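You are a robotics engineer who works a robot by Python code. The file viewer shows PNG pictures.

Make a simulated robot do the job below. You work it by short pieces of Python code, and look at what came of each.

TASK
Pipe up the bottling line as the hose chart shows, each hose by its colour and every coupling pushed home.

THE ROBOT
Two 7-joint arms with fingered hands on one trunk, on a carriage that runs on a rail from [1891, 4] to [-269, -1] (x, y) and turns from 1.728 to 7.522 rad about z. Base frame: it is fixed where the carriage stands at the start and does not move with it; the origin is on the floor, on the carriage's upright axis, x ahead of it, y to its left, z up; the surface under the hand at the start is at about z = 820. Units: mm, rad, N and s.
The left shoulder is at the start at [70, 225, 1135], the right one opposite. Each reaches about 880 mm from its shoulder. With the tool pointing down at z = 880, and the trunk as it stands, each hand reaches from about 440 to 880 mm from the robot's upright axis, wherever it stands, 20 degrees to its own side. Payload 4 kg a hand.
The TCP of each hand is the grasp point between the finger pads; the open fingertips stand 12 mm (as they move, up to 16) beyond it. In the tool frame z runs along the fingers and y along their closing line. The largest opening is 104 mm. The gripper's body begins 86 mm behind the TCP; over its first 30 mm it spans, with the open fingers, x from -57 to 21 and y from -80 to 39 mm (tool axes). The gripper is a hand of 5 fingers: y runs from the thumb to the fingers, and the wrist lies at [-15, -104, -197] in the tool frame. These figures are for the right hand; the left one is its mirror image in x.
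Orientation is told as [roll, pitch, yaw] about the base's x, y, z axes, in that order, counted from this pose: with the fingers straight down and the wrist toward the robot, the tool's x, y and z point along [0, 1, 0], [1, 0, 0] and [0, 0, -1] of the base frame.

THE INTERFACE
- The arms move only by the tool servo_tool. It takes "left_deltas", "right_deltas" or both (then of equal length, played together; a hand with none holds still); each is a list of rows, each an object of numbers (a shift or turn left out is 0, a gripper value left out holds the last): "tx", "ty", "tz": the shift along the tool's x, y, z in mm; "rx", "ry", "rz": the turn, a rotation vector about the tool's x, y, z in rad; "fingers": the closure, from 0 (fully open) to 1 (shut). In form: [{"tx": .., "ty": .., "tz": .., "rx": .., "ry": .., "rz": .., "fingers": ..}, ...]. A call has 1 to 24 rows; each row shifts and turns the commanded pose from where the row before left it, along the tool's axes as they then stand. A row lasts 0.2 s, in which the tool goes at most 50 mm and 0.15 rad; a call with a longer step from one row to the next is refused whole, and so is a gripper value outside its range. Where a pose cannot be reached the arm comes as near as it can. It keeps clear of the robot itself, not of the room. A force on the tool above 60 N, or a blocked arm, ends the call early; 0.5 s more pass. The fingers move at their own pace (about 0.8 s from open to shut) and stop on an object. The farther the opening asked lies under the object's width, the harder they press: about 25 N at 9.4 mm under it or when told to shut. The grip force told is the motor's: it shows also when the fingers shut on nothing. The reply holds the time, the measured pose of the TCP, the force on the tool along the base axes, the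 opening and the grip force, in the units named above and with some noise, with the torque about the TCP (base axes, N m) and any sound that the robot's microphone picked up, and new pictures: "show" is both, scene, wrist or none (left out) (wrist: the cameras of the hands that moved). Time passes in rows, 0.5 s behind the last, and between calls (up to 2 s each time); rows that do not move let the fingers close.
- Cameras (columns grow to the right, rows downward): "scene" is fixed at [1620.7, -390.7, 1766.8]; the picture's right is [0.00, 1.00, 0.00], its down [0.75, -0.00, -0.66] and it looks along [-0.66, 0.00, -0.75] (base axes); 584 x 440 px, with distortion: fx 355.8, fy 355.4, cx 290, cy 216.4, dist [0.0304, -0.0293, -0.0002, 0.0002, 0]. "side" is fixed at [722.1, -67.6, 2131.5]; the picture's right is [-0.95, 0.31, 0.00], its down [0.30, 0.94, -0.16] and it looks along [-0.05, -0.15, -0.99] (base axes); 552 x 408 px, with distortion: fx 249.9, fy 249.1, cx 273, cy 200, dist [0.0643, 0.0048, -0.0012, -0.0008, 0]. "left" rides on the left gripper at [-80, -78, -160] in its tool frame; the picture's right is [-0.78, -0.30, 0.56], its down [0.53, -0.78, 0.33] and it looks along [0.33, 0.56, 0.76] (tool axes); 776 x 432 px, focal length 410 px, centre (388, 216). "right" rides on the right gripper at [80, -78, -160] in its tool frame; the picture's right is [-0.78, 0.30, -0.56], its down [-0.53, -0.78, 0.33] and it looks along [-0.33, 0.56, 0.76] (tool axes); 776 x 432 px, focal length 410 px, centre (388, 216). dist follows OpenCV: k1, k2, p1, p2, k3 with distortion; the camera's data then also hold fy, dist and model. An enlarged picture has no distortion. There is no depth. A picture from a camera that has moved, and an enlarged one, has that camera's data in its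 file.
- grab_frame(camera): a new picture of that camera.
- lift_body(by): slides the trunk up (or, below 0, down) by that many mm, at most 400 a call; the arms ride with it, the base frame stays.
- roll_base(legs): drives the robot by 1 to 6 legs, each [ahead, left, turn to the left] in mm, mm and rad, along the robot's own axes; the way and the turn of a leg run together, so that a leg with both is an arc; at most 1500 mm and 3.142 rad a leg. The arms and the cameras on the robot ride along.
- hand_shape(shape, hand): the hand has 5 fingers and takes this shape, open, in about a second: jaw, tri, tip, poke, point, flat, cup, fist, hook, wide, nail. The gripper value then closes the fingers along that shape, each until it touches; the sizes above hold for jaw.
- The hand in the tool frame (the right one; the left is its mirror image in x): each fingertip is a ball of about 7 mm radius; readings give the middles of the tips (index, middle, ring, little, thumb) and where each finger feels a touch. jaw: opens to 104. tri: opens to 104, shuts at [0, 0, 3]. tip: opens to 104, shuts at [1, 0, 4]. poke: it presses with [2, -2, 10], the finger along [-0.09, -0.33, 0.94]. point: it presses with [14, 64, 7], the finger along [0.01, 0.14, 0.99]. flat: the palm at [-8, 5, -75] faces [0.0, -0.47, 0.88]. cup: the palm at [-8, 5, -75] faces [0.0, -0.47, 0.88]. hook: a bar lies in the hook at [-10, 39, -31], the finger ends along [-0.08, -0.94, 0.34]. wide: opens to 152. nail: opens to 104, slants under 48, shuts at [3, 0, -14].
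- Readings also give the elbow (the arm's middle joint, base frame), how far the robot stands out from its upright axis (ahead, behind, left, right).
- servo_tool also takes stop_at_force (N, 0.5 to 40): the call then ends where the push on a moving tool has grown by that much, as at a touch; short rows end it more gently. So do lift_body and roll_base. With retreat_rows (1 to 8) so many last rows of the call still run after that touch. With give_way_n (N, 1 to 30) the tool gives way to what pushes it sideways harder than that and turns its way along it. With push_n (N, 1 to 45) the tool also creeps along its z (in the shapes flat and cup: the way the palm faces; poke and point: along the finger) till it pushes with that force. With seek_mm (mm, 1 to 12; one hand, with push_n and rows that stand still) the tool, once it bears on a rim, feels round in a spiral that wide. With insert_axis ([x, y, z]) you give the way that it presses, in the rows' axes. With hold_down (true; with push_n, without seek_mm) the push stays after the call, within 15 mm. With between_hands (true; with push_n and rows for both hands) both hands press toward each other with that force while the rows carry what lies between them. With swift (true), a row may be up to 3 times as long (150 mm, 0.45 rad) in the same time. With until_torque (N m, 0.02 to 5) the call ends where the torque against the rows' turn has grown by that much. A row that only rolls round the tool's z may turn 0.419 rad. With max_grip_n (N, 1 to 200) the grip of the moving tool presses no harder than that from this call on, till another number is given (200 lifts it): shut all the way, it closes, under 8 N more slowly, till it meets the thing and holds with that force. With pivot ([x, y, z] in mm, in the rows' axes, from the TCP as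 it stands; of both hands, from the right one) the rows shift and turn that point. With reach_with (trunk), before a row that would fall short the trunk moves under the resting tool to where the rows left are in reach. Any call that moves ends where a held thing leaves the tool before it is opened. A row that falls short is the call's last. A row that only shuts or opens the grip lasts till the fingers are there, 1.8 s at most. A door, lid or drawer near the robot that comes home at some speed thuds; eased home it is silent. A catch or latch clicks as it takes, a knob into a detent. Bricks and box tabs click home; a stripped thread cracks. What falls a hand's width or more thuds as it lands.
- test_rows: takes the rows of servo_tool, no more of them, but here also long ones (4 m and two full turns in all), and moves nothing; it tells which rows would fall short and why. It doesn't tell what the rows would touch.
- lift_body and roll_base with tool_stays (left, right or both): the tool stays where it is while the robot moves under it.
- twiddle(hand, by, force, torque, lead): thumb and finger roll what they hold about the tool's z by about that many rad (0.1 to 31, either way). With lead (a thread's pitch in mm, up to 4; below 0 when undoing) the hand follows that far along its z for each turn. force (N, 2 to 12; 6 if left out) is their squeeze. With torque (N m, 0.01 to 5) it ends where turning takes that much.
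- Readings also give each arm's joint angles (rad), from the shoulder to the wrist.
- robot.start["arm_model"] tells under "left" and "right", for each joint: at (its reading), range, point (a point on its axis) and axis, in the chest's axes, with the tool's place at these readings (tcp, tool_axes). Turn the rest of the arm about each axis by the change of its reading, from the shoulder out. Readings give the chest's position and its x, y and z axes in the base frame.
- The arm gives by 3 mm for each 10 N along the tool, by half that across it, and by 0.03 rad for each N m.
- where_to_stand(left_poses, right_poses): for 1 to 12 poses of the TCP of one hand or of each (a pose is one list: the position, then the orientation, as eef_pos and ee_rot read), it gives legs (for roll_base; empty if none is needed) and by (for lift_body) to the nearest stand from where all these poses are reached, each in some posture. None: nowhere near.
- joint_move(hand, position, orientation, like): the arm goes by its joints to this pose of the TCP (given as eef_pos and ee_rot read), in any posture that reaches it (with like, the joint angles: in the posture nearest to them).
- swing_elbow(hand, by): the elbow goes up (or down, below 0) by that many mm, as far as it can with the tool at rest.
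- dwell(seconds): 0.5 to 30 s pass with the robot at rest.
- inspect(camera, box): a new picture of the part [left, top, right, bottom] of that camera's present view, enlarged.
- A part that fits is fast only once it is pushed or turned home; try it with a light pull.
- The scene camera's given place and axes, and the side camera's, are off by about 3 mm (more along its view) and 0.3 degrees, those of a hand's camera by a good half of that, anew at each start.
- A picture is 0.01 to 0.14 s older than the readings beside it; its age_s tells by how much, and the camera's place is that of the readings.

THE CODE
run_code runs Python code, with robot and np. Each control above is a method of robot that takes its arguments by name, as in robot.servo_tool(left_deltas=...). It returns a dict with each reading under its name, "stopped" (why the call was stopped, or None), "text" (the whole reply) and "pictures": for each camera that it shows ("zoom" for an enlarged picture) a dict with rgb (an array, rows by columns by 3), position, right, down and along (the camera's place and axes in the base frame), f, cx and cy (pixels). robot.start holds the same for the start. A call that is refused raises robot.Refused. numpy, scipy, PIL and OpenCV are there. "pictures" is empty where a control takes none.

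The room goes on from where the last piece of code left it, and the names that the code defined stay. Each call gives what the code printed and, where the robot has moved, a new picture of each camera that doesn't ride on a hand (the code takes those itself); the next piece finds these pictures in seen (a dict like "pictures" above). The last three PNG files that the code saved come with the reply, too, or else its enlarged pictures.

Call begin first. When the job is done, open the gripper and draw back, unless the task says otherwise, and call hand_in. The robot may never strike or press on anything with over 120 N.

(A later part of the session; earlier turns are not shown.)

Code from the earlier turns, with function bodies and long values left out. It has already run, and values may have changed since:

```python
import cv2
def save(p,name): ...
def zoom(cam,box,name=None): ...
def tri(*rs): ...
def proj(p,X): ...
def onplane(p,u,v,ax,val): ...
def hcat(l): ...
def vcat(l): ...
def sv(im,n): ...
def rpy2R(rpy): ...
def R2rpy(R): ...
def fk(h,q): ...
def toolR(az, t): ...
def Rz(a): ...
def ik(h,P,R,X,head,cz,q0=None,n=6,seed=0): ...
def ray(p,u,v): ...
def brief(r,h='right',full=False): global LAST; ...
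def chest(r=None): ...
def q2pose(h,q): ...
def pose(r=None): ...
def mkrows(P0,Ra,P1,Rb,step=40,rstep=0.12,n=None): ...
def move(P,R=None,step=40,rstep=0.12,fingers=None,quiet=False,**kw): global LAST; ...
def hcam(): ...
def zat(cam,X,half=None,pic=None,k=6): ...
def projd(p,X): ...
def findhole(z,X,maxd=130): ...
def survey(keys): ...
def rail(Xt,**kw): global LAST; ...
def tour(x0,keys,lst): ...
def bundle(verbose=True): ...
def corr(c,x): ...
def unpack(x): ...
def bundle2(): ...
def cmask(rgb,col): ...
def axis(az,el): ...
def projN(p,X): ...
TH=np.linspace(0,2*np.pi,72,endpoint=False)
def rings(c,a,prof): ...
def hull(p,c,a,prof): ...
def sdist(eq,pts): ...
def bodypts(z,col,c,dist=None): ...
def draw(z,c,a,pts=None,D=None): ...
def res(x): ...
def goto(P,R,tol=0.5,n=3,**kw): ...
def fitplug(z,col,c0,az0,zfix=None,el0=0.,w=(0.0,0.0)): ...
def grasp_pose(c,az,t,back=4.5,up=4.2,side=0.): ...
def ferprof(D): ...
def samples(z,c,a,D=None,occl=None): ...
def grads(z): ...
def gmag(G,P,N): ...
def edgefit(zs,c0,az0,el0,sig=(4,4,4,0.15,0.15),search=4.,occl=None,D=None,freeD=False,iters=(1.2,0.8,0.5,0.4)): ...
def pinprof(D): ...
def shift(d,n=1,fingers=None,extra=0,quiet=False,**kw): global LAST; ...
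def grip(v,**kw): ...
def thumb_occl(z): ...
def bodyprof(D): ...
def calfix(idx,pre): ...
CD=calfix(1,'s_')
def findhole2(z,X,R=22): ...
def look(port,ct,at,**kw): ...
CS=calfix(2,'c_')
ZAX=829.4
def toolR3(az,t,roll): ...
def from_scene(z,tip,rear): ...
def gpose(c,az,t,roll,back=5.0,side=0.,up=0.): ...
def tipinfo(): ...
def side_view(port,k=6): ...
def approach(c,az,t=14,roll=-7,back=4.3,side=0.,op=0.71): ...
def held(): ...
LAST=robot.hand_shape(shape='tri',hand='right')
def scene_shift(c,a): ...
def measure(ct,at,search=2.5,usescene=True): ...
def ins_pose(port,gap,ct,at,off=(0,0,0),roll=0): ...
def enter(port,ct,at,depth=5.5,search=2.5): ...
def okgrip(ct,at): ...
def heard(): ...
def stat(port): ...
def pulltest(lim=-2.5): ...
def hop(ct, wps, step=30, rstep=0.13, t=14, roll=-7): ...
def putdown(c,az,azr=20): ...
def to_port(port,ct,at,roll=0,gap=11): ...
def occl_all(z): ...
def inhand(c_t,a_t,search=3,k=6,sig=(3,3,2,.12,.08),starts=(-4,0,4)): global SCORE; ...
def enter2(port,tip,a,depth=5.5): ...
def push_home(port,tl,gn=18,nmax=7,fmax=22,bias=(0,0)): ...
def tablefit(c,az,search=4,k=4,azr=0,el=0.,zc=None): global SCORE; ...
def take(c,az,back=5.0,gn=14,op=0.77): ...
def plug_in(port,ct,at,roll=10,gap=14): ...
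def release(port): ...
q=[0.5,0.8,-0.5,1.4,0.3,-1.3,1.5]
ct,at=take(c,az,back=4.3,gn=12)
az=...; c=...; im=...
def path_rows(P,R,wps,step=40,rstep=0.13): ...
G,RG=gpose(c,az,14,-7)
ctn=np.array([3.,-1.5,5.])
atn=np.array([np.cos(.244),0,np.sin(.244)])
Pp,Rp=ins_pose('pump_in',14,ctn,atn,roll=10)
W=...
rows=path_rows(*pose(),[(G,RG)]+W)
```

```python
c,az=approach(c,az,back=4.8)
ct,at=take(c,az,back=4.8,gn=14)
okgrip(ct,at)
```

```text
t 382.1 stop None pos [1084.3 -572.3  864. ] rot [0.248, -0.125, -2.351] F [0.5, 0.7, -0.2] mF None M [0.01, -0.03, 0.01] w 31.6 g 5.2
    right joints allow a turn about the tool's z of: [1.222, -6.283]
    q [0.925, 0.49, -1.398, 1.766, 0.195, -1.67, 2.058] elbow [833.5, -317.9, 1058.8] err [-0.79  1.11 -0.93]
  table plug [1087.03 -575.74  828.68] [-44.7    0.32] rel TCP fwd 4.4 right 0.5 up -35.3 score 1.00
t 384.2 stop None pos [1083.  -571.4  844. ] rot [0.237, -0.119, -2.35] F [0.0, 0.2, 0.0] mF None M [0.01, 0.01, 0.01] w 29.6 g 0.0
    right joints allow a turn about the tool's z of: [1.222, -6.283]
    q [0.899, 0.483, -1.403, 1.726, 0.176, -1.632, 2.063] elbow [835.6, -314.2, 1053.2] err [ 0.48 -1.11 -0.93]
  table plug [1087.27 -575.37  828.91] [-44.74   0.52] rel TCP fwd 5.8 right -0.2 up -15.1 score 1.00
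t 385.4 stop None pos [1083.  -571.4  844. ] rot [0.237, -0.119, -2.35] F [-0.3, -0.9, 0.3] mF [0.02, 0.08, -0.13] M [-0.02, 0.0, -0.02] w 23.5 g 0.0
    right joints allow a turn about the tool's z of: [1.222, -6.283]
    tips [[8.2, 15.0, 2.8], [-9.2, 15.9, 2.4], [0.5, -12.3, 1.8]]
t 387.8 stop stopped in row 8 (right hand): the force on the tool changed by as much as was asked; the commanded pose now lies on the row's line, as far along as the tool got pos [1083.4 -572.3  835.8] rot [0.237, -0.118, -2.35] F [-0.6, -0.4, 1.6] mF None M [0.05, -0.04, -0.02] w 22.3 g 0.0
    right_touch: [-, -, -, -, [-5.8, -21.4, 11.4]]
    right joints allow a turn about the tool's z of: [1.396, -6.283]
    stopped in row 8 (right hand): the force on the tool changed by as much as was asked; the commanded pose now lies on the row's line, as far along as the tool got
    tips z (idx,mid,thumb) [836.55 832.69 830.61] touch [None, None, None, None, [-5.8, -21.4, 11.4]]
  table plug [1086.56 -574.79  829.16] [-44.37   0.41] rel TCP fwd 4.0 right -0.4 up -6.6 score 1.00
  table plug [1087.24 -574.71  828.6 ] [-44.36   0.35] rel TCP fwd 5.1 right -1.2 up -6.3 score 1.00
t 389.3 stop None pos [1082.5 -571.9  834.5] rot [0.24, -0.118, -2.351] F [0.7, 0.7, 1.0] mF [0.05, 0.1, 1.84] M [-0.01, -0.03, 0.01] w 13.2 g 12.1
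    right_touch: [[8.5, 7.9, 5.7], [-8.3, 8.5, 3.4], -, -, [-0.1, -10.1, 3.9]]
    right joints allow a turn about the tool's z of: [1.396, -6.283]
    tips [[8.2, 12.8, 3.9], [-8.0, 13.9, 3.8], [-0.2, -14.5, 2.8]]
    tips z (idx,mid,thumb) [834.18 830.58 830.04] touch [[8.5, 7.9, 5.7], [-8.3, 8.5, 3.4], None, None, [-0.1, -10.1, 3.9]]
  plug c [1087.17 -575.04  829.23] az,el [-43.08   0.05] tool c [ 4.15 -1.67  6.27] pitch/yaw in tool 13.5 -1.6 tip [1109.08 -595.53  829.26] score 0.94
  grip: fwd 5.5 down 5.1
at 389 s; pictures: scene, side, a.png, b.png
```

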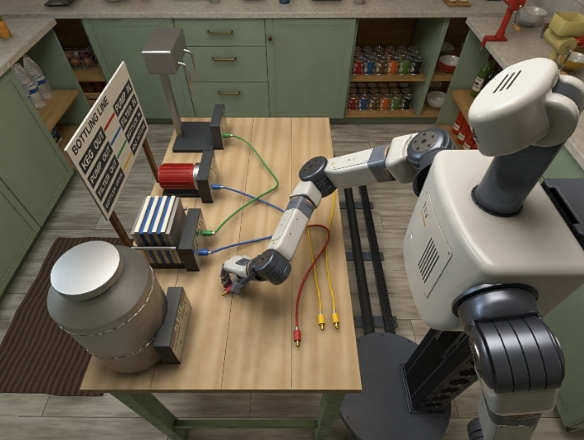

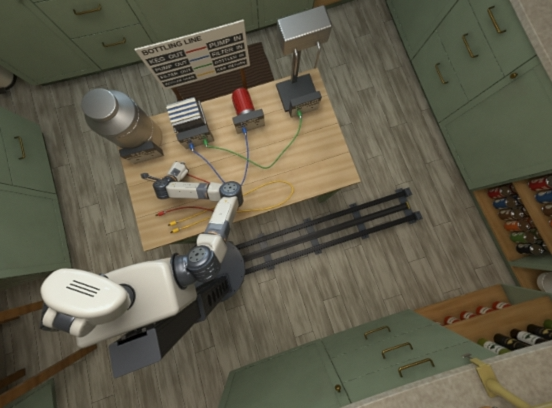

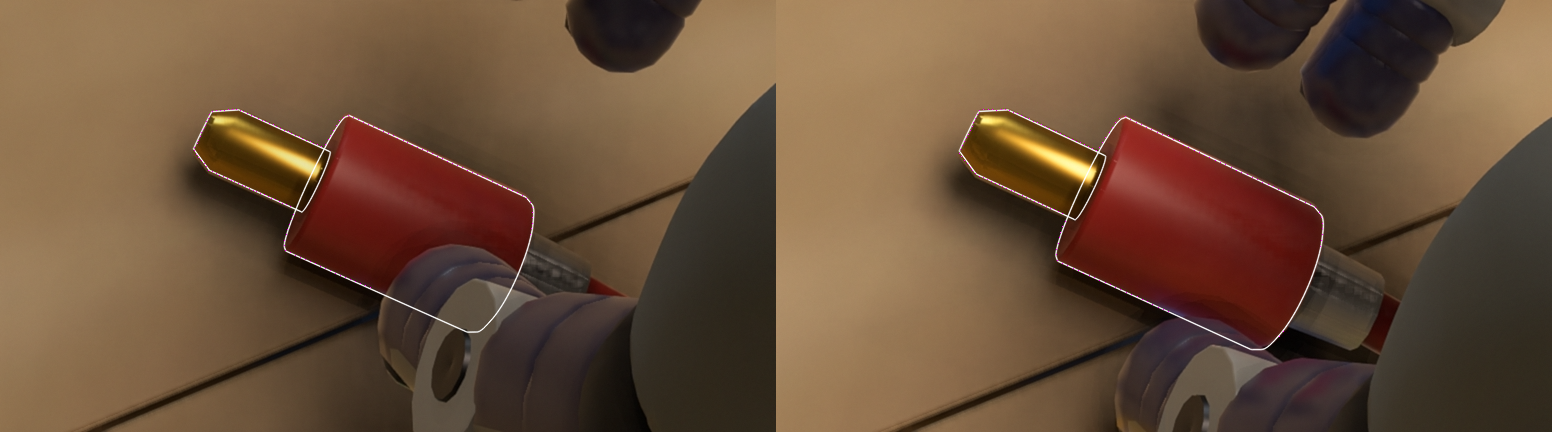

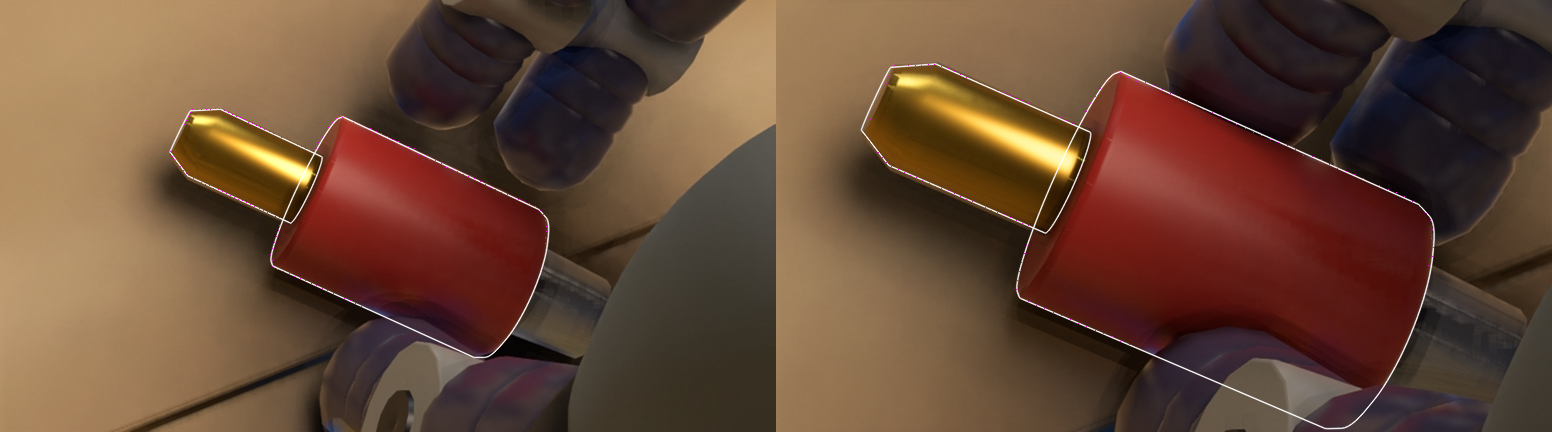

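```python
def finish(port,ct,at):
    p0=np.arctan2(at[2],at[0])
    ct,at,im,z=inhand(ct,at,search=3.5,starts=(-4,2,8),sig=(3,3,2,.15,.1))
    ct,at,tip,a,im=measure(ct,at,1.5);sv(im,'c.png')
    ok=okgrip(ct,at)
    if SCORE<0.72 or not ok or np.arctan2(at[2],at[0])<np.radians(6): print('unsure');return ct,at,tip,a,None
    tl,d=enter2(port,tip,a)
    if d[1]<-2.5: push_home(port,tl)
    else: sv(side_view(port),'a.png')
    return ct,at,tip,a,tl
P,R=pose()
Pp,Rp=ins_pose('pump_in',15,ct,at,roll=10)
W=[(P+[-3,0,30],R),([1000,-590,920],toolR3(np.radians(-58),14,0)),([860,-605,930],toolR3(np.radians(-78),14,5)),([690,-615,912],toolR3(np.radians(-90),14,10)),(Pp+[0,3,12],Rp),(Pp,Rp)]
brief(robot.servo_tool(right_deltas=path_rows(P,R,W)))
if held(): res_=finish('pump_in',ct,at)
```

```text
t 393.4 stop None pos [ 614.3 -628.3  869.6] rot [0.232, 0.168, 3.111] F [0.6, -0.6, -0.5] mF None M [-0.01, 0.02, 0.0] w 12.5 g 9.9
    right_touch: [[7.6, 8.6, 4.4], [-8.7, 7.7, 3.3], -, -, [1.3, -9.7, 3.4]]
    right joints allow a turn about the tool's z of: [0.524, -1.047]
  plug c [ 617.02 -633.74  863.34] az,el [-92.09   1.47] tool c [ 3.68 -1.8   7.7 ] pitch/yaw in tool 11.8 0.1 tip [ 615.92 -663.71  864.11] score 0.99
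  plug c [ 617.02 -633.78  863.37] az,el [-92.2    0.97] tool c [ 3.72 -1.8   7.69] pitch/yaw in tool 12.3 0.3 tip [ 615.87 -663.75  863.88] score 0.99
  scene shift [ 0.64  0.34 -0.81] score 1.00 -> tip [ 615.94 -663.57  862.67]
  grip: fwd 5.3 down 6.7
  residual [-1.18 -0.1   2.49]
  residual [ 0.32 -0.9   0.99]
t 397.1 stop None pos [ 610.5 -649.4  871.3] rot [0.212, 0.174, -3.131] F [-1.5, 1.8, -0.1] mF [-0.05, 2.53, -0.92] M [0.02, 0.0, -0.01] w 11.6 g 14.5
    right_touch: [[8.9, 8.3, 5.3], [-8.1, 9.4, 3.0], -, -, [-0.3, -9.7, 3.8]]
    right joints allow a turn about the tool's z of: [0.349, -1.047]
  tip now [-1.96 -6.7  -0.23]
  push tip [-1.09 -8.08  0.2 ] F [-1.21  5.56  0.15] w 11.8 g 17.9 []
  push tip [ -0.79 -10.58   0.4 ] F [-1.64  6.05 -0.51] w 11.8 g 18.2 []
  push tip [ -0.71 -12.91  -0.47] F [-0.63 10.15 -0.61] w 11.7 g 17.8 []
  push tip [ -0.97 -15.9    0.06] F [-0.75 14.01 -0.13] w 11.4 g 18.1 []
  push tip [  0.02 -18.69  -1.28] F [-0.4  14.46  0.43] w 11.4 g 18.1 ['heard: snap']
at 402 s; pictures: scene, side, c.png, a.png
```

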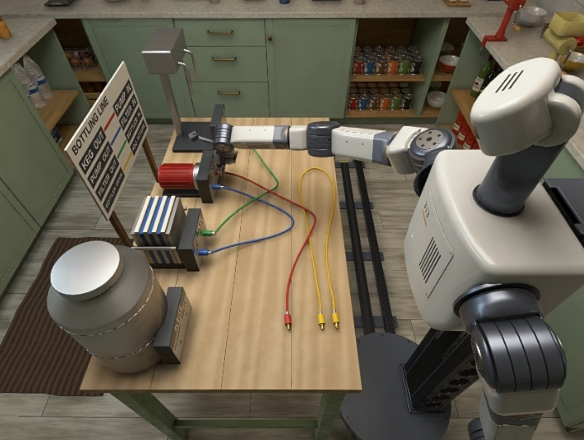

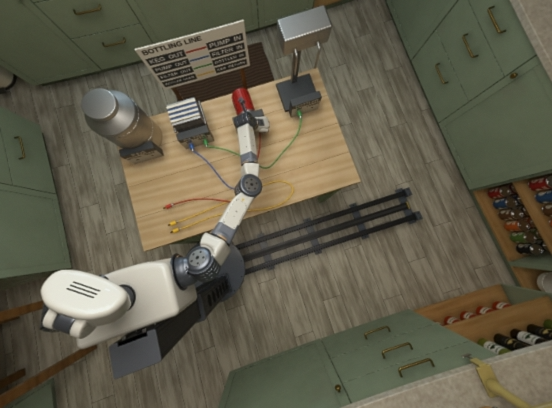

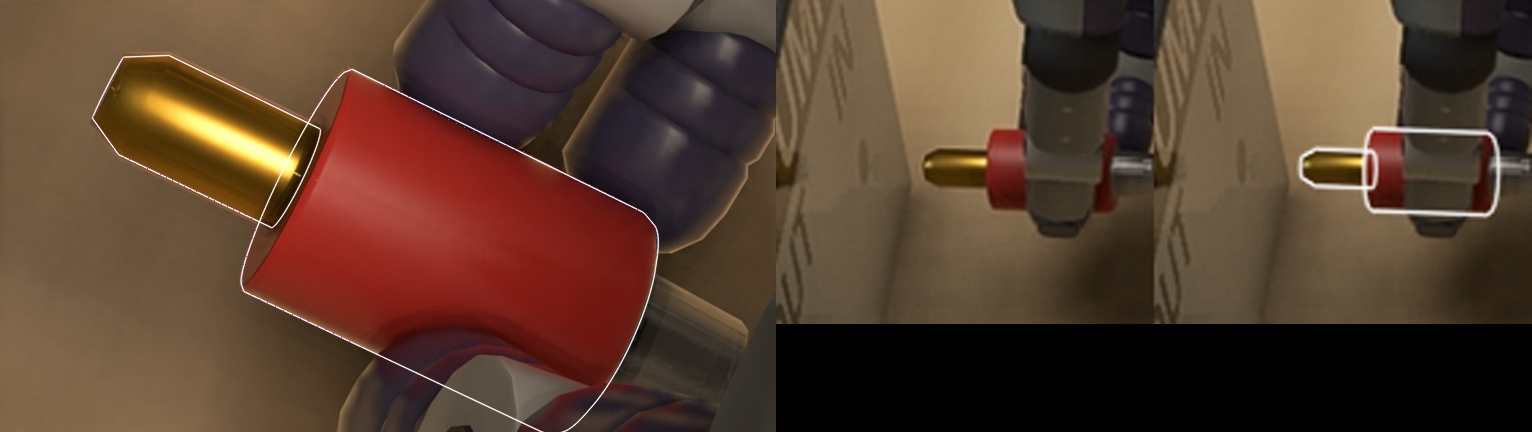

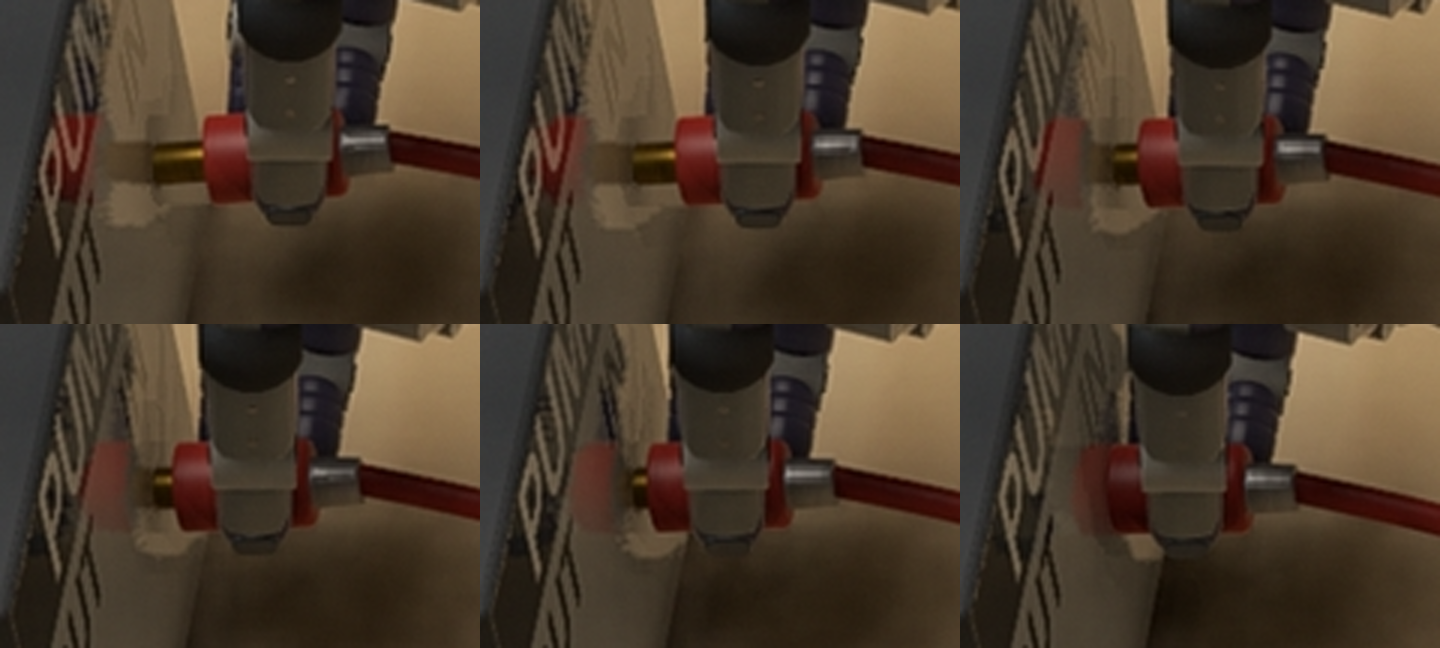

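```python
im=release('pump_in')
move([700,-540,980],toolR3(np.radians(-50),14,-7),quiet=True)
zq=corr(zoom('scene',[230,260,370,370]),CS)
zk=corr(zoom('scene',[20,220,230,400]),CS);zk2=corr(zoom('side',[70,70,190,180]),CD)
def circ(z,cx,cy,r,zz,col=(0,255,0)):
    pts=projN(z,np.c_[cx+r*np.cos(TH),cy+r*np.sin(TH),zz+0*TH]);cv2.polylines(z['rgb'],[(pts*16).astype(np.int32)],True,col,1,cv2.LINE_AA,4)
for z_ in (zk,zk2):
    z_['rgb']=z_['rgb'].copy()
    for zz in (820,900,1040): circ(z_,1223,-808,110,zz)
sv(vcat([im,hcat([zk['rgb'],zk2['rgb']]),zq['rgb']]),'a.png')
```

```text
pull [613.2, -659.9, 870.8] [-2.79, 7.89, -0.14] []
    pull [613.2, -660.9, 871.5] [-1.26, 2.79, -0.34] []
    pull [613.8, -659.2, 870.9] [-1.88, -1.36, -1.15] []
    pull [613.8, -657.4, 871.4] [0.2, -0.98, -0.34] []
    pull [613.9, -658.1, 870.6] [-0.15, -3.94, -0.11] []
t 408.0 stop None pos [ 612.9 -655.8  870.5] rot [0.216, 0.173, -3.13] F [0.6, 0.1, 0.1] mF [-0.36, -1.46, -0.02] M [-0.01, 0.0, -0.01] w 31.9 g 0.1
    right joints allow a turn about the tool's z of: [0.349, -1.047]
    tips [[8.1, 22.8, 4.0], [-8.8, 21.8, 3.7], [0.4, -23.9, 2.7]]
t 410.6 stop None pos [ 612.4 -609.4  945.4] rot [0.216, 0.173, -3.132] F [0.6, -0.1, -0.2] mF None M [-0.01, -0.01, 0.01] w 31.0 g 0.2
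    right joints allow a turn about the tool's z of: [0.873, -1.222]
at 412 s; pictures: scene, side, a.png
```

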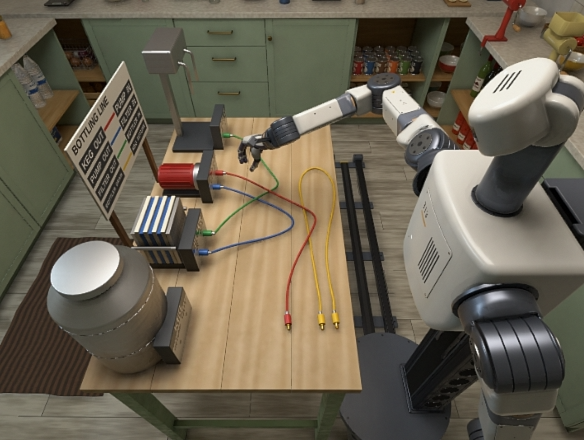

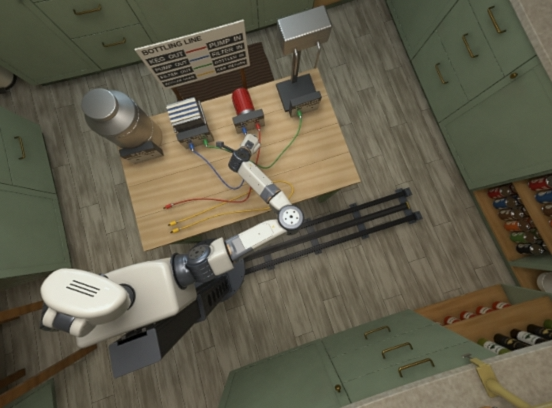

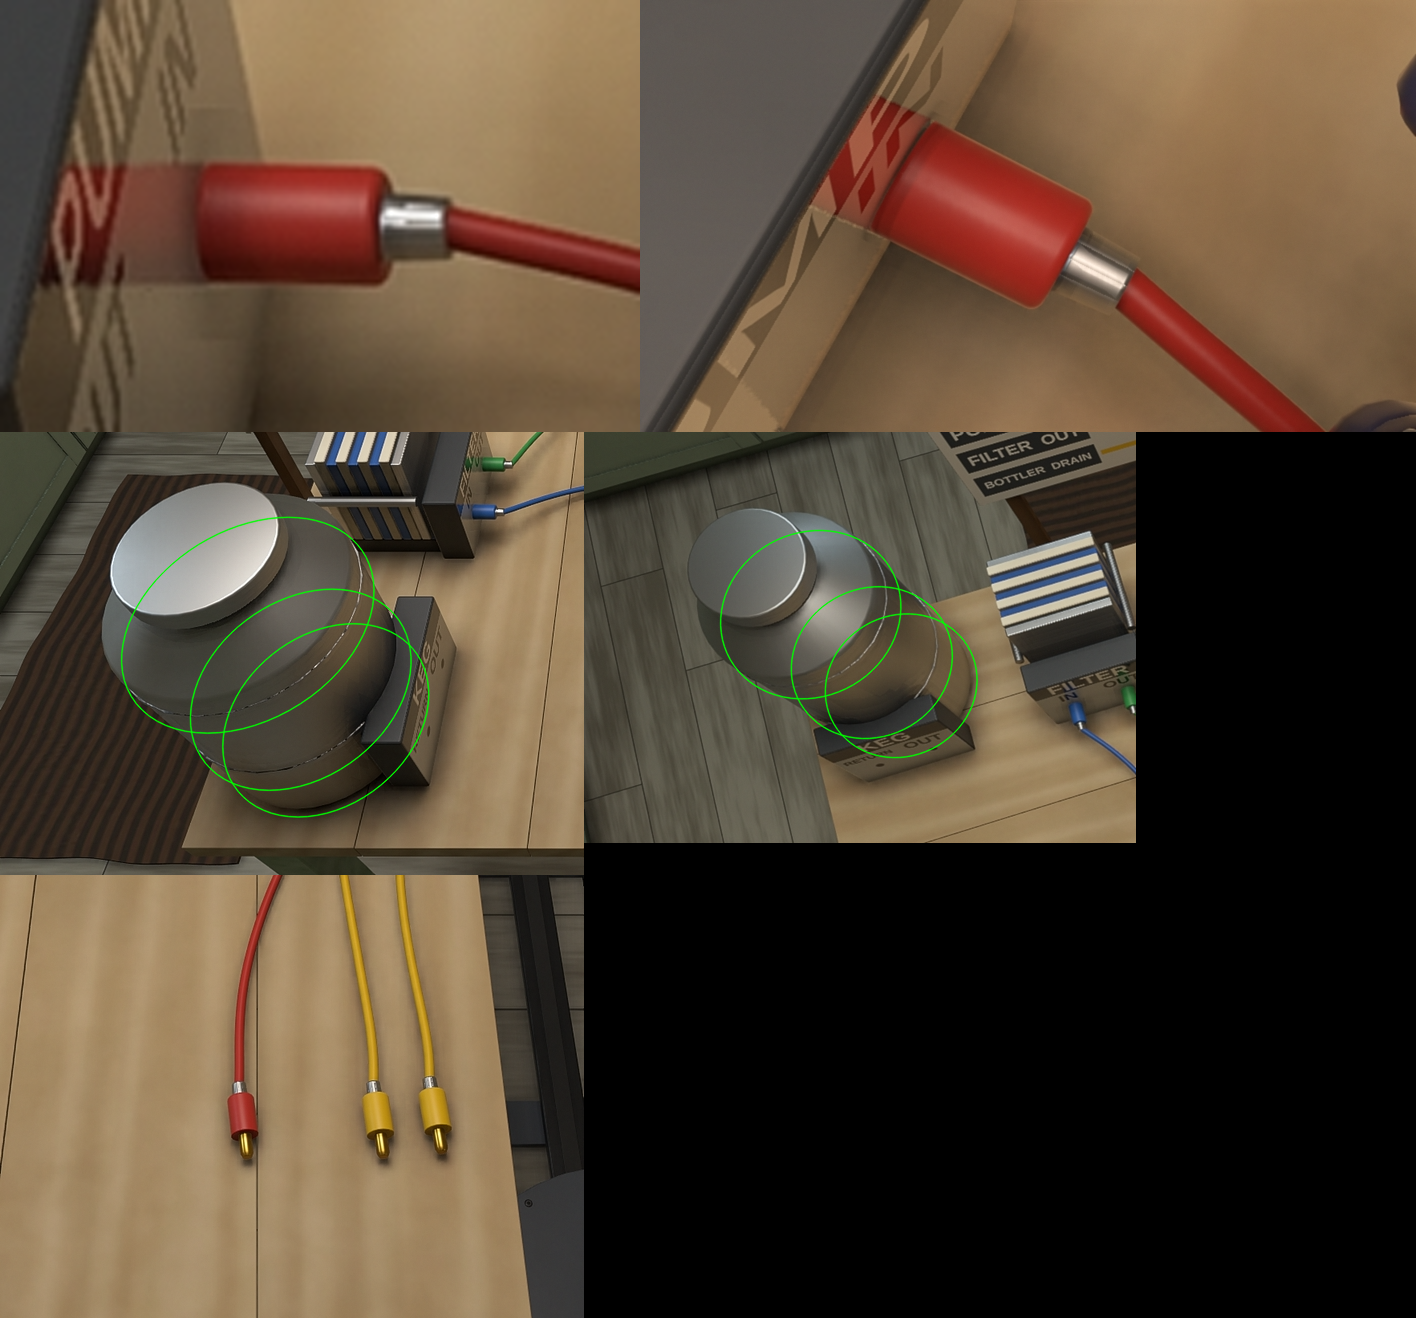

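```python
for X in (1650,1730):
    for port,ro in (('keg_out',-30),('keg_ret',-15)):
        Pp,Rp=ins_pose(port,-16,ctn,atn,roll=ro)
        cam=Pp+Rp@[85,-86,-171]
        s=ik('right',Pp,Rp,X,np.radians(270),1240,q0=[0.6,0.7,-0.6,1.2,0.1,-1.4,1.8],n=1);print(X,port,'cam',cam,'clear',np.hypot(cam[0]-1223,cam[1]+809)-108-24,s[0] if s else None)
c,az=from_scene(zq,(247,1159-875),(238,1083-875));print(c,np.degrees(az))
rail(1640)
move([c[0]-5,c[1],900],toolR3(az,14,-7))
c,az,im=tablefit(c,az,search=6);sv(im,'a.png')
```

```text
1650 keg_out cam [1353.69 -700.78  986.74] clear 37.682707557883674 (np.float64(0.4264560032597504), array([ 0.68,  0.38, -0.53,  1.05, -0.59, -1.58,  1.82]), array([1309.35, -283.51, 1001.2 ]))
1650 keg_ret cam [1392.18 -700.78 1026.16] clear 68.8323976230244 (np.float64(0.2825845754850731), array([ 0.74,  0.4 , -0.66,  1.18, -0.24, -1.72,  1.89]), array([1303.01, -295.43, 1015.74]))
1730 keg_out cam [1353.69 -700.78  986.74] clear 37.682707557883674 (np.float64(0.6041127888375946), array([ 0.67,  0.44, -0.4 ,  0.96, -0.61, -1.4 ,  1.78]), array([1367.06, -278.27, 1008.52]))
1730 keg_ret cam [1392.18 -700.78 1026.16] clear 68.8323976230244 (np.float64(0.4661620129915027), array([ 0.65,  0.38, -0.32,  1.13, -0.43, -1.54,  1.68]), array([1385.08, -278.73,  999.08]))
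len 55.58676770748152
[1185.85 -403.84  829.4 ] 6.74858741274024
t 415.8 stop None pos [1136.7 -535.7  980.3] rot [0.247, -0.121, -2.444] F [0.3, -1.0, -0.6] mF None M [0.0, 0.01, -0.01] w 31.0 g 0.1
    base [1638.1, 3.5, -1.573] [1637.7, 3.7, 1241.3]
t 418.0 stop None pos [1182.9 -405.3  900.2] rot [0.244, -0.121, -1.447] F [0.2, 0.1, -0.3] mF None M [0.01, 0.0, 0.02] w 31.0 g 0.1
    right joints allow a turn about the tool's z of: [0.175, -6.283]
    q [-0.091, 1.861, -0.77, 1.909, 0.763, 0.18, 1.056] elbow [1085.4, -87.8, 1323.3] err [-2.05  1.46 -0.2 ]
  table plug [1184.01 -402.76  828.99] [6.71 0.41] rel TCP fwd 1.4 right -2.4 up -71.2 score 1.00
at 418 s; pictures: scene, side, a.png
```

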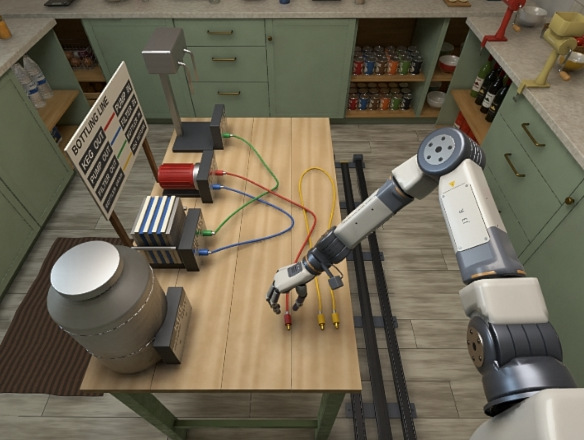

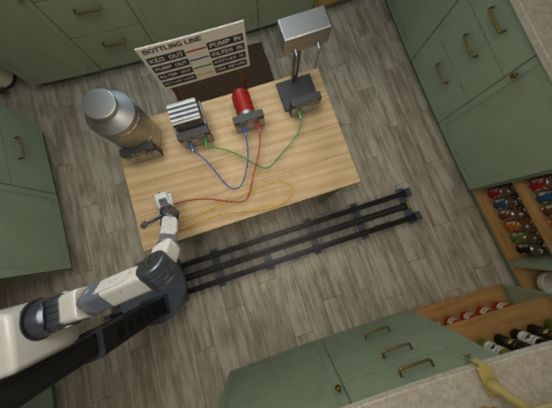

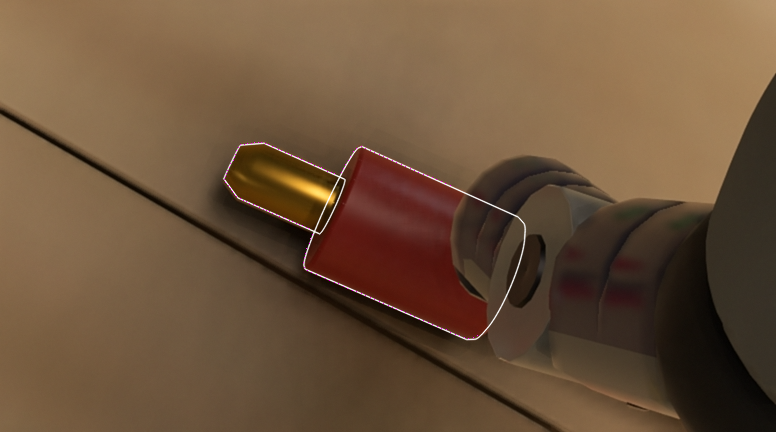

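```python
brief(robot.swing_elbow(hand='right',by=-170));print(LAST['right_joint angles'],LAST['right_elbow'])
if LAST['right_joint angles'][5]<-0.15:
    c,az=approach(c,az,back=4.3)
    ct,at=take(c,az,back=4.3,gn=12)
    if okgrip(ct,at):
        hop(ct,[(1186,-410,6,4),(1195,-510,8,-40),(1180,-610,4,-88)])
        print(LAST['right_joint angles'],LAST['right_elbow'])
        c,az,im=putdown([1175,-610],-85,azr=20)
        sv(hcat([im,zoom('scene',[150,190,380,370])['rgb']]),'a.png')
```

```text
t 420.7 stop None pos [1182.8 -405.3  899.9] rot [0.247, -0.119, -1.45] F [-0.2, -0.3, 0.6] mF None M [0.0, 0.0, -0.04] w 31.0 g 0.1
    right hand out of reach, approached as far as the arm can: row 1
[1.044, 1.752, -1.672, 1.909, -0.976, 0.222, 2.628] [1075.8, -29.2, 1260.8]
at 421 s; pictures: scene, side
```

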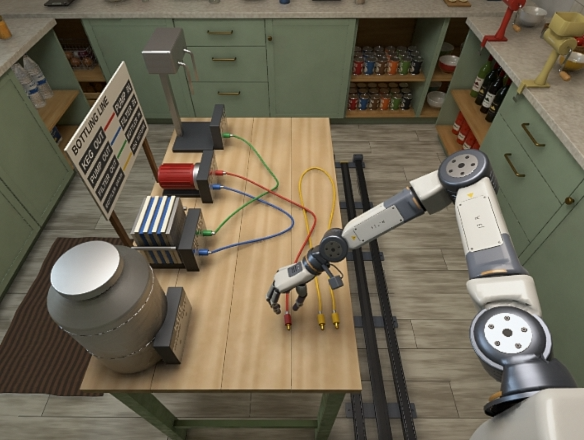

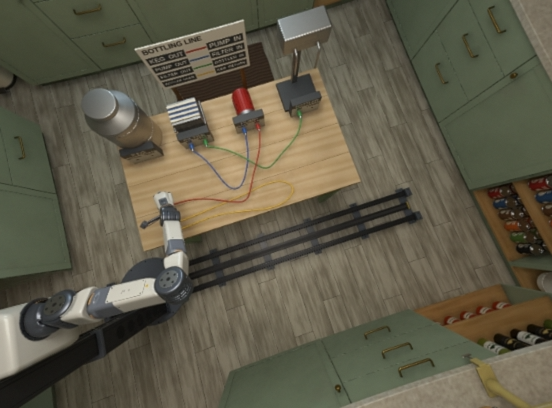

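```python
shift([0,-30,90],n=3)
Pt=np.array([1180,-450,990.]);Rt=toolR3(az,14,-7)
s=ik('right',Pt,Rt,1638,np.radians(270),1241,q0=[0.1,1.2,-0.4,1.9,1.0,-0.6,0.4],n=1);print(s,LAST['right_joint angles'])
qa=np.array(LAST['right_joint angles']);qb=s[0][1]
print([q2pose('right',qa+(qb-qa)*u)[0].round() for u in np.linspace(0,1,6)])
brief(robot.joint_move(hand='right',position=Pt.tolist(),orientation=R2rpy(Rt).tolist(),like=qb.tolist()));print(LAST['right_joint angles'],LAST['right_elbow'])
```

```text
t 421.8 stop None pos [1181.5 -432.4  991. ] rot [0.247, -0.119, -1.45] F [-0.7, 0.7, 0.5] mF None M [0.03, 0.0, 0.01] w 31.0 g 0.2
    right joints allow a turn about the tool's z of: [0.0, -6.109]
[(np.float64(0.5976354474453871), array([-0.31,  0.96,  0.59,  1.92,  1.38, -1.2 , -0.07]), array([1128.18,  -29.87, 1058.64]))] [1.054, 1.801, -1.398, 1.948, -1.201, 0.468, 2.971]
[array([1183., -434.,  992.]), array([1258., -546., 1089.]), array([1256., -612., 1150.]), array([1205., -621., 1123.]), array([1174., -559., 1042.]), array([1180., -446.,  993.])]
t 426.1 stop None pos [1179.9 -450.5  990.1] rot [0.241, -0.126, -1.457] F [-1.0, 0.1, -0.3] mF None M [-0.01, 0.0, 0.0] w 30.6 g 0.2
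[-0.295, 0.965, 0.571, 1.908, 1.375, -1.183, -0.073] [1128.1, -27.0, 1059.2]
at 426 s; pictures: scene, side
```

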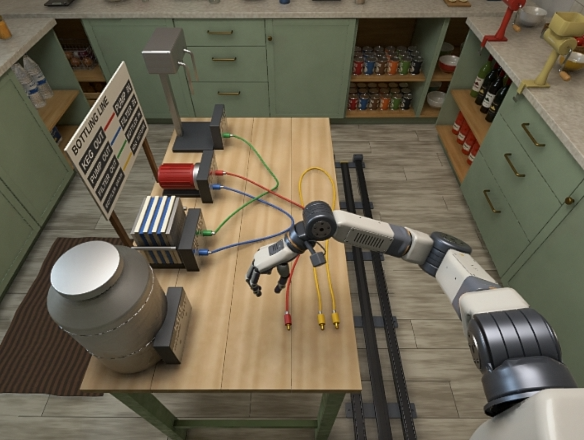

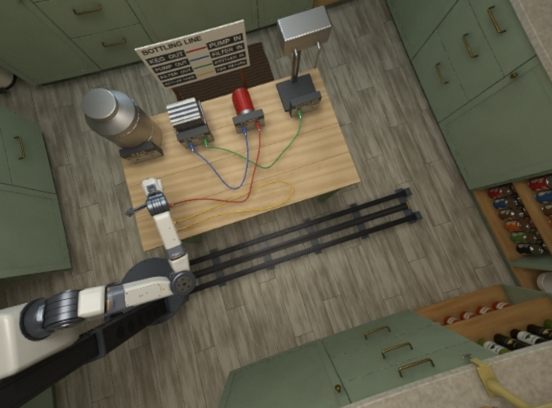

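```python
c,az=approach(c,az,back=4.3)
ct,at=take(c,az,back=4.3,gn=12)
if okgrip(ct,at):
    hop(ct,[(1186,-410,6,4),(1195,-510,8,-40),(1180,-605,4,-88)])
    print(LAST['right_joint angles'],LAST['right_elbow'])
    c,az,im=putdown([1175,-605],-85,azr=20)
    sv(hcat([im,zoom('scene',[150,190,380,370])['rgb']]),'a.png')
```

```text
t 427.4 stop None pos [1179.2 -401.3  863.1] rot [0.243, -0.123, -1.448] F [0.2, -0.1, -0.3] mF None M [-0.02, -0.04, 0.03] w 30.6 g 0.1
    right joints allow a turn about the tool's z of: [1.745, -2.967]
    q [-0.454, 0.731, 0.543, 1.845, 1.323, -1.033, -0.356] elbow [1179.8, 26.5, 1011.7] err [ 0.57 -2.17 -0.03]
  table plug [1184.7  -403.01  828.34] [6.73 0.25] rel TCP fwd 5.3 right 2.3 up -34.8 score 1.00
t 428.8 stop None pos [1180.4 -404.9  844.4] rot [0.251, -0.124, -1.458] F [-0.4, -0.6, 0.3] mF None M [0.0, 0.0, -0.01] w 30.6 g 0.0
    right joints allow a turn about the tool's z of: [1.92, -2.793]
    q [-0.435, 0.71, 0.503, 1.803, 1.314, -1.002, -0.386] elbow [1185.8, 23.3, 1007.2] err [ 0.05  1.19 -1.33]
  table plug [1185.87 -403.69  829.22] [7.04 0.46] rel TCP fwd 5.6 right -0.5 up -15.2 score 1.00
t 429.7 stop None pos [1180.4 -405.   844.4] rot [0.251, -0.124, -1.458] F [0.0, 0.4, 0.6] mF [0.26, 0.11, 0.07] M [0.0, 0.02, 0.01] w 24.5 g 0.0
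    right joints allow a turn about the tool's z of: [1.92, -2.793]
    tips [[9.0, 18.9, 4.2], [-8.1, 17.5, 3.1], [0.4, -18.6, 2.0]]
t 431.7 stop stopped in row 7 (right hand): the force on the tool changed by as much as was asked; the commanded pose now lies on the row's line, as far along as the tool got pos [1182.4 -405.5  833.5] rot [0.249, -0.124, -1.457] F [-0.6, -0.1, 2.8] mF None M [0.05, 0.03, 0.03] w 22.7 g 0.0
    right_touch: [-, -, -, -, [-6.3, -21.3, 10.9]]
    right joints allow a turn about the tool's z of: [1.92, -2.793]
    stopped in row 7 (right hand): the force on the tool changed by as much as was asked; the commanded pose now lies on the row's line, as far along as the tool got
    tips z (idx,mid,thumb) [834.   830.7  828.05] touch [None, None, None, None, [-6.3, -21.3, 10.9]]
  table plug [1186.13 -404.14  828.94] [6.93 0.42] rel TCP fwd 3.9 right -0.9 up -4.6 score 1.00
t 432.7 stop None pos [1181.4 -405.4  834.1] rot [0.251, -0.124, -1.458] F [-0.5, -0.3, 1.6] mF [-0.17, 0.47, 2.59] M [0.0, 0.0, -0.01] w 16.5 g 9.9
    right_touch: [[7.6, 8.5, 3.3], [-9.2, 9.2, 2.4], -, -, [0.6, -9.4, 3.0]]
    right joints allow a turn about the tool's z of: [1.92, -2.793]
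    tips [[8.9, 13.9, 3.0], [-8.6, 13.8, 3.2], [0.5, -14.9, 2.9]]
    tips z (idx,mid,thumb) [835.13 830.61 829.59] touch [[7.6, 8.5, 3.3], [-9.2, 9.2, 2.4], None, None, [0.6, -9.4, 3.0]]
  plug c [1185.27 -404.64  829.87] az,el [5.41 0.06] tool c [ 2.78 -0.84  5.  ] pitch/yaw in tool 14.5 1.1 tip [1215.14 -401.81  829.9 ] score 0.96
  grip: fwd 3.9 down 4.1
t 436.0 stop None pos [1179.2 -601.   838.2] rot [0.244, -0.122, -3.105] F [-1.3, 0.5, -0.4] mF None M [-0.02, -0.01, -0.02] w 14.6 g 8.1
    right_touch: [[8.4, 7.7, 5.1], [-9.1, 8.5, 4.5], -, -, [-0.1, -9.2, 4.1]]
    right joints allow a turn about the tool's z of: [1.92, -4.363]
[0.429, 0.199, 0.08, 1.386, -0.565, -1.461, 1.424] [1343.6, -221.2, 946.2]
t 438.0 stop None pos [1180.  -600.5  835.8] rot [0.244, -0.122, -3.105] F [0.2, -0.4, -0.5] mF [-0.27, 0.32, -0.09] M [0.02, 0.01, 0.01] w 38.5 g 0.0
    right joints allow a turn about the tool's z of: [1.92, -4.363]
    tips [[8.7, 25.7, 4.5], [-7.4, 26.5, 4.1], [0.2, -27.7, 3.2]]
Traceback (most recent call last):
  File "code60", line 35, in putdown
    return tablefit(np.r_[c[:2],ZAX],np.radians(az),search=8,azr=azr,k=3)
  File "code66", line 4, in tablefit
    x,D,ims,sd=edgefit([z],np.r_[c[:2],zc or ZAX-0.4],az+da,EL,sig=(4,4,.7,.15,.02),search=search,occl=occl_all)
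               ~~~~~~~^^^^^^^^^^^^^^^^^^^^^^^^^^^^^^^^^^^^^^^^^^^^^^^^^^^^^^^^^^^^^^^^^^^^^^^^^^^^^^^^^^^^^^^^^^
  File "code22", line 57, in edgefit
    s=least_squares(res,np.r_[x,[D[k] for k in ('L','r','pl','pr')]] if freeD else x,x_scale=[1,1,1,.03,.03]+[1]*4*freeD,max_nfev=25)
  File "code22", line 56, in res
    return np.r_[np.concatenate(out),(y[:5]-x0)/sig]
                 ~~~~~~~~~~~~~~^^^^^
ValueError: need at least one array to concatenate
at 440 s; pictures: scene, side, a.png, b.png
```

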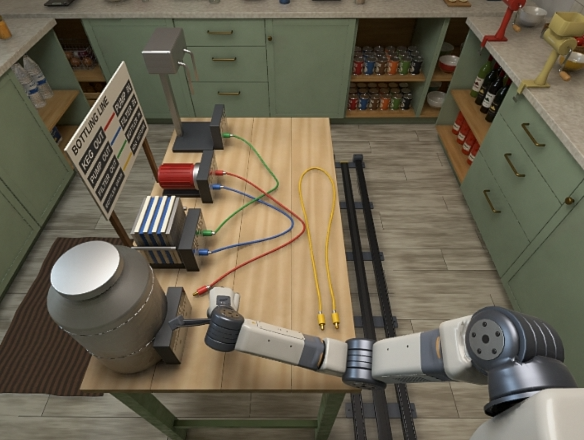

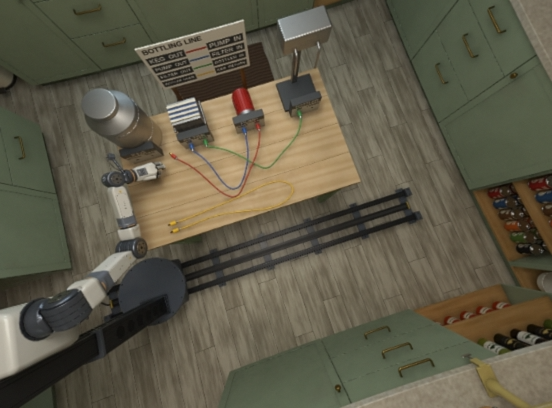

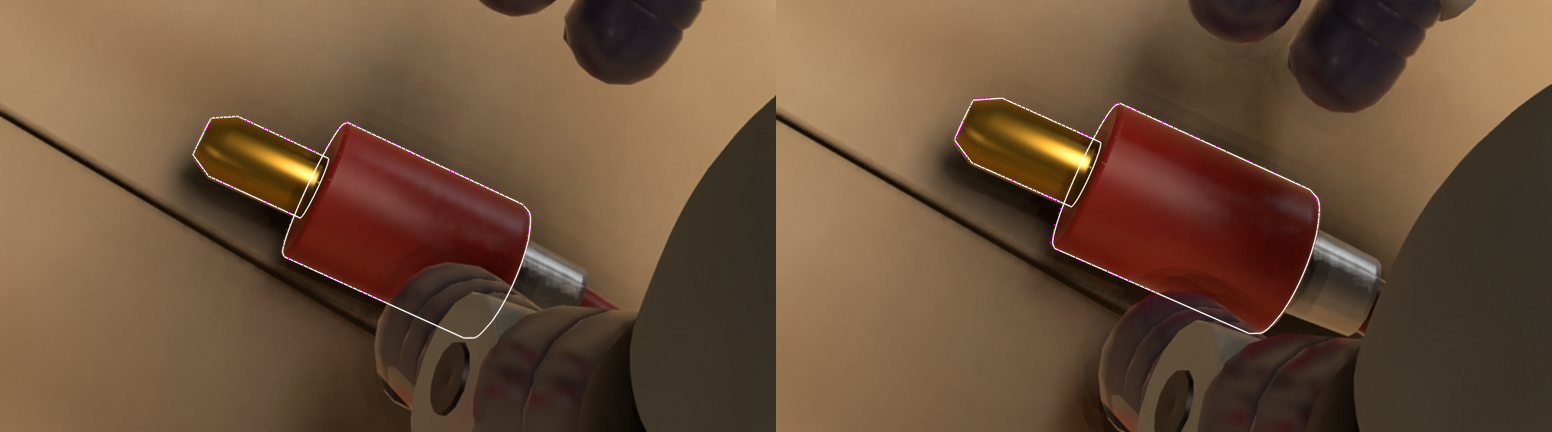

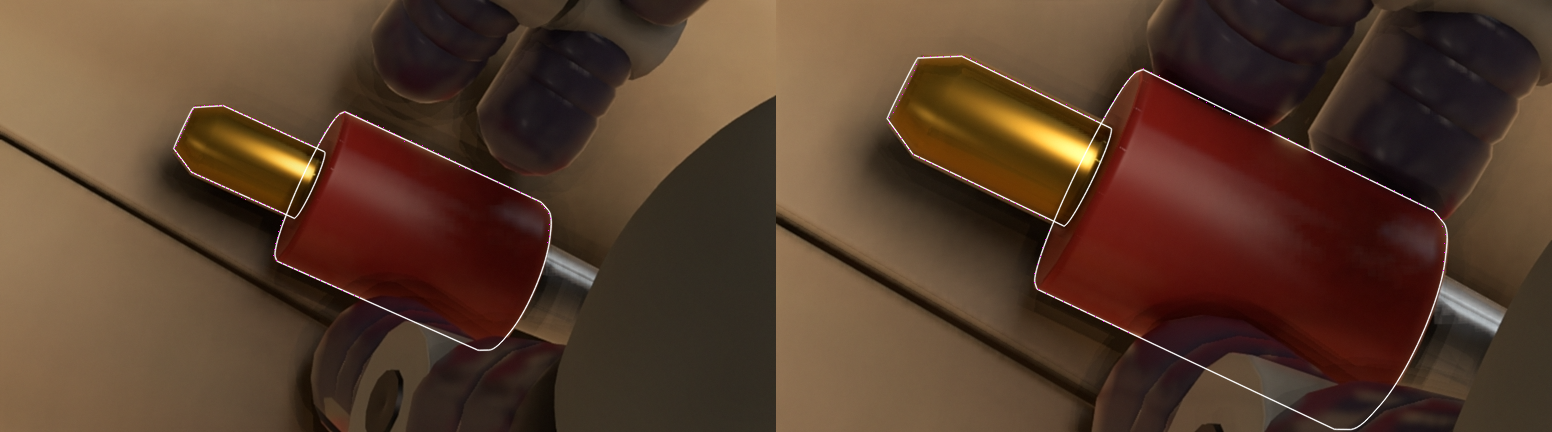

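```python
brief(robot.swing_elbow(hand='right',by=70));print(LAST['right_joint angles'],LAST['right_elbow'])
zq=corr(zoom('scene',[160,240,260,320]),CS);sv(cv2.resize(zq['rgb'],None,fx=2,fy=2,interpolation=cv2.INTER_CUBIC),'a.png')
```

```text
t 441.2 stop None pos [1180.2 -601.6  867.8] rot [0.244, -0.124, -3.107] F [-0.1, -0.2, -0.4] mF None M [0.0, -0.01, 0.02] w 38.5 g 0.1
[0.564, 0.658, -0.538, 1.449, -0.002, -1.667, 1.848] [1212.5, -224.0, 1021.2]
at 441 s; pictures: scene, side, a.png
```

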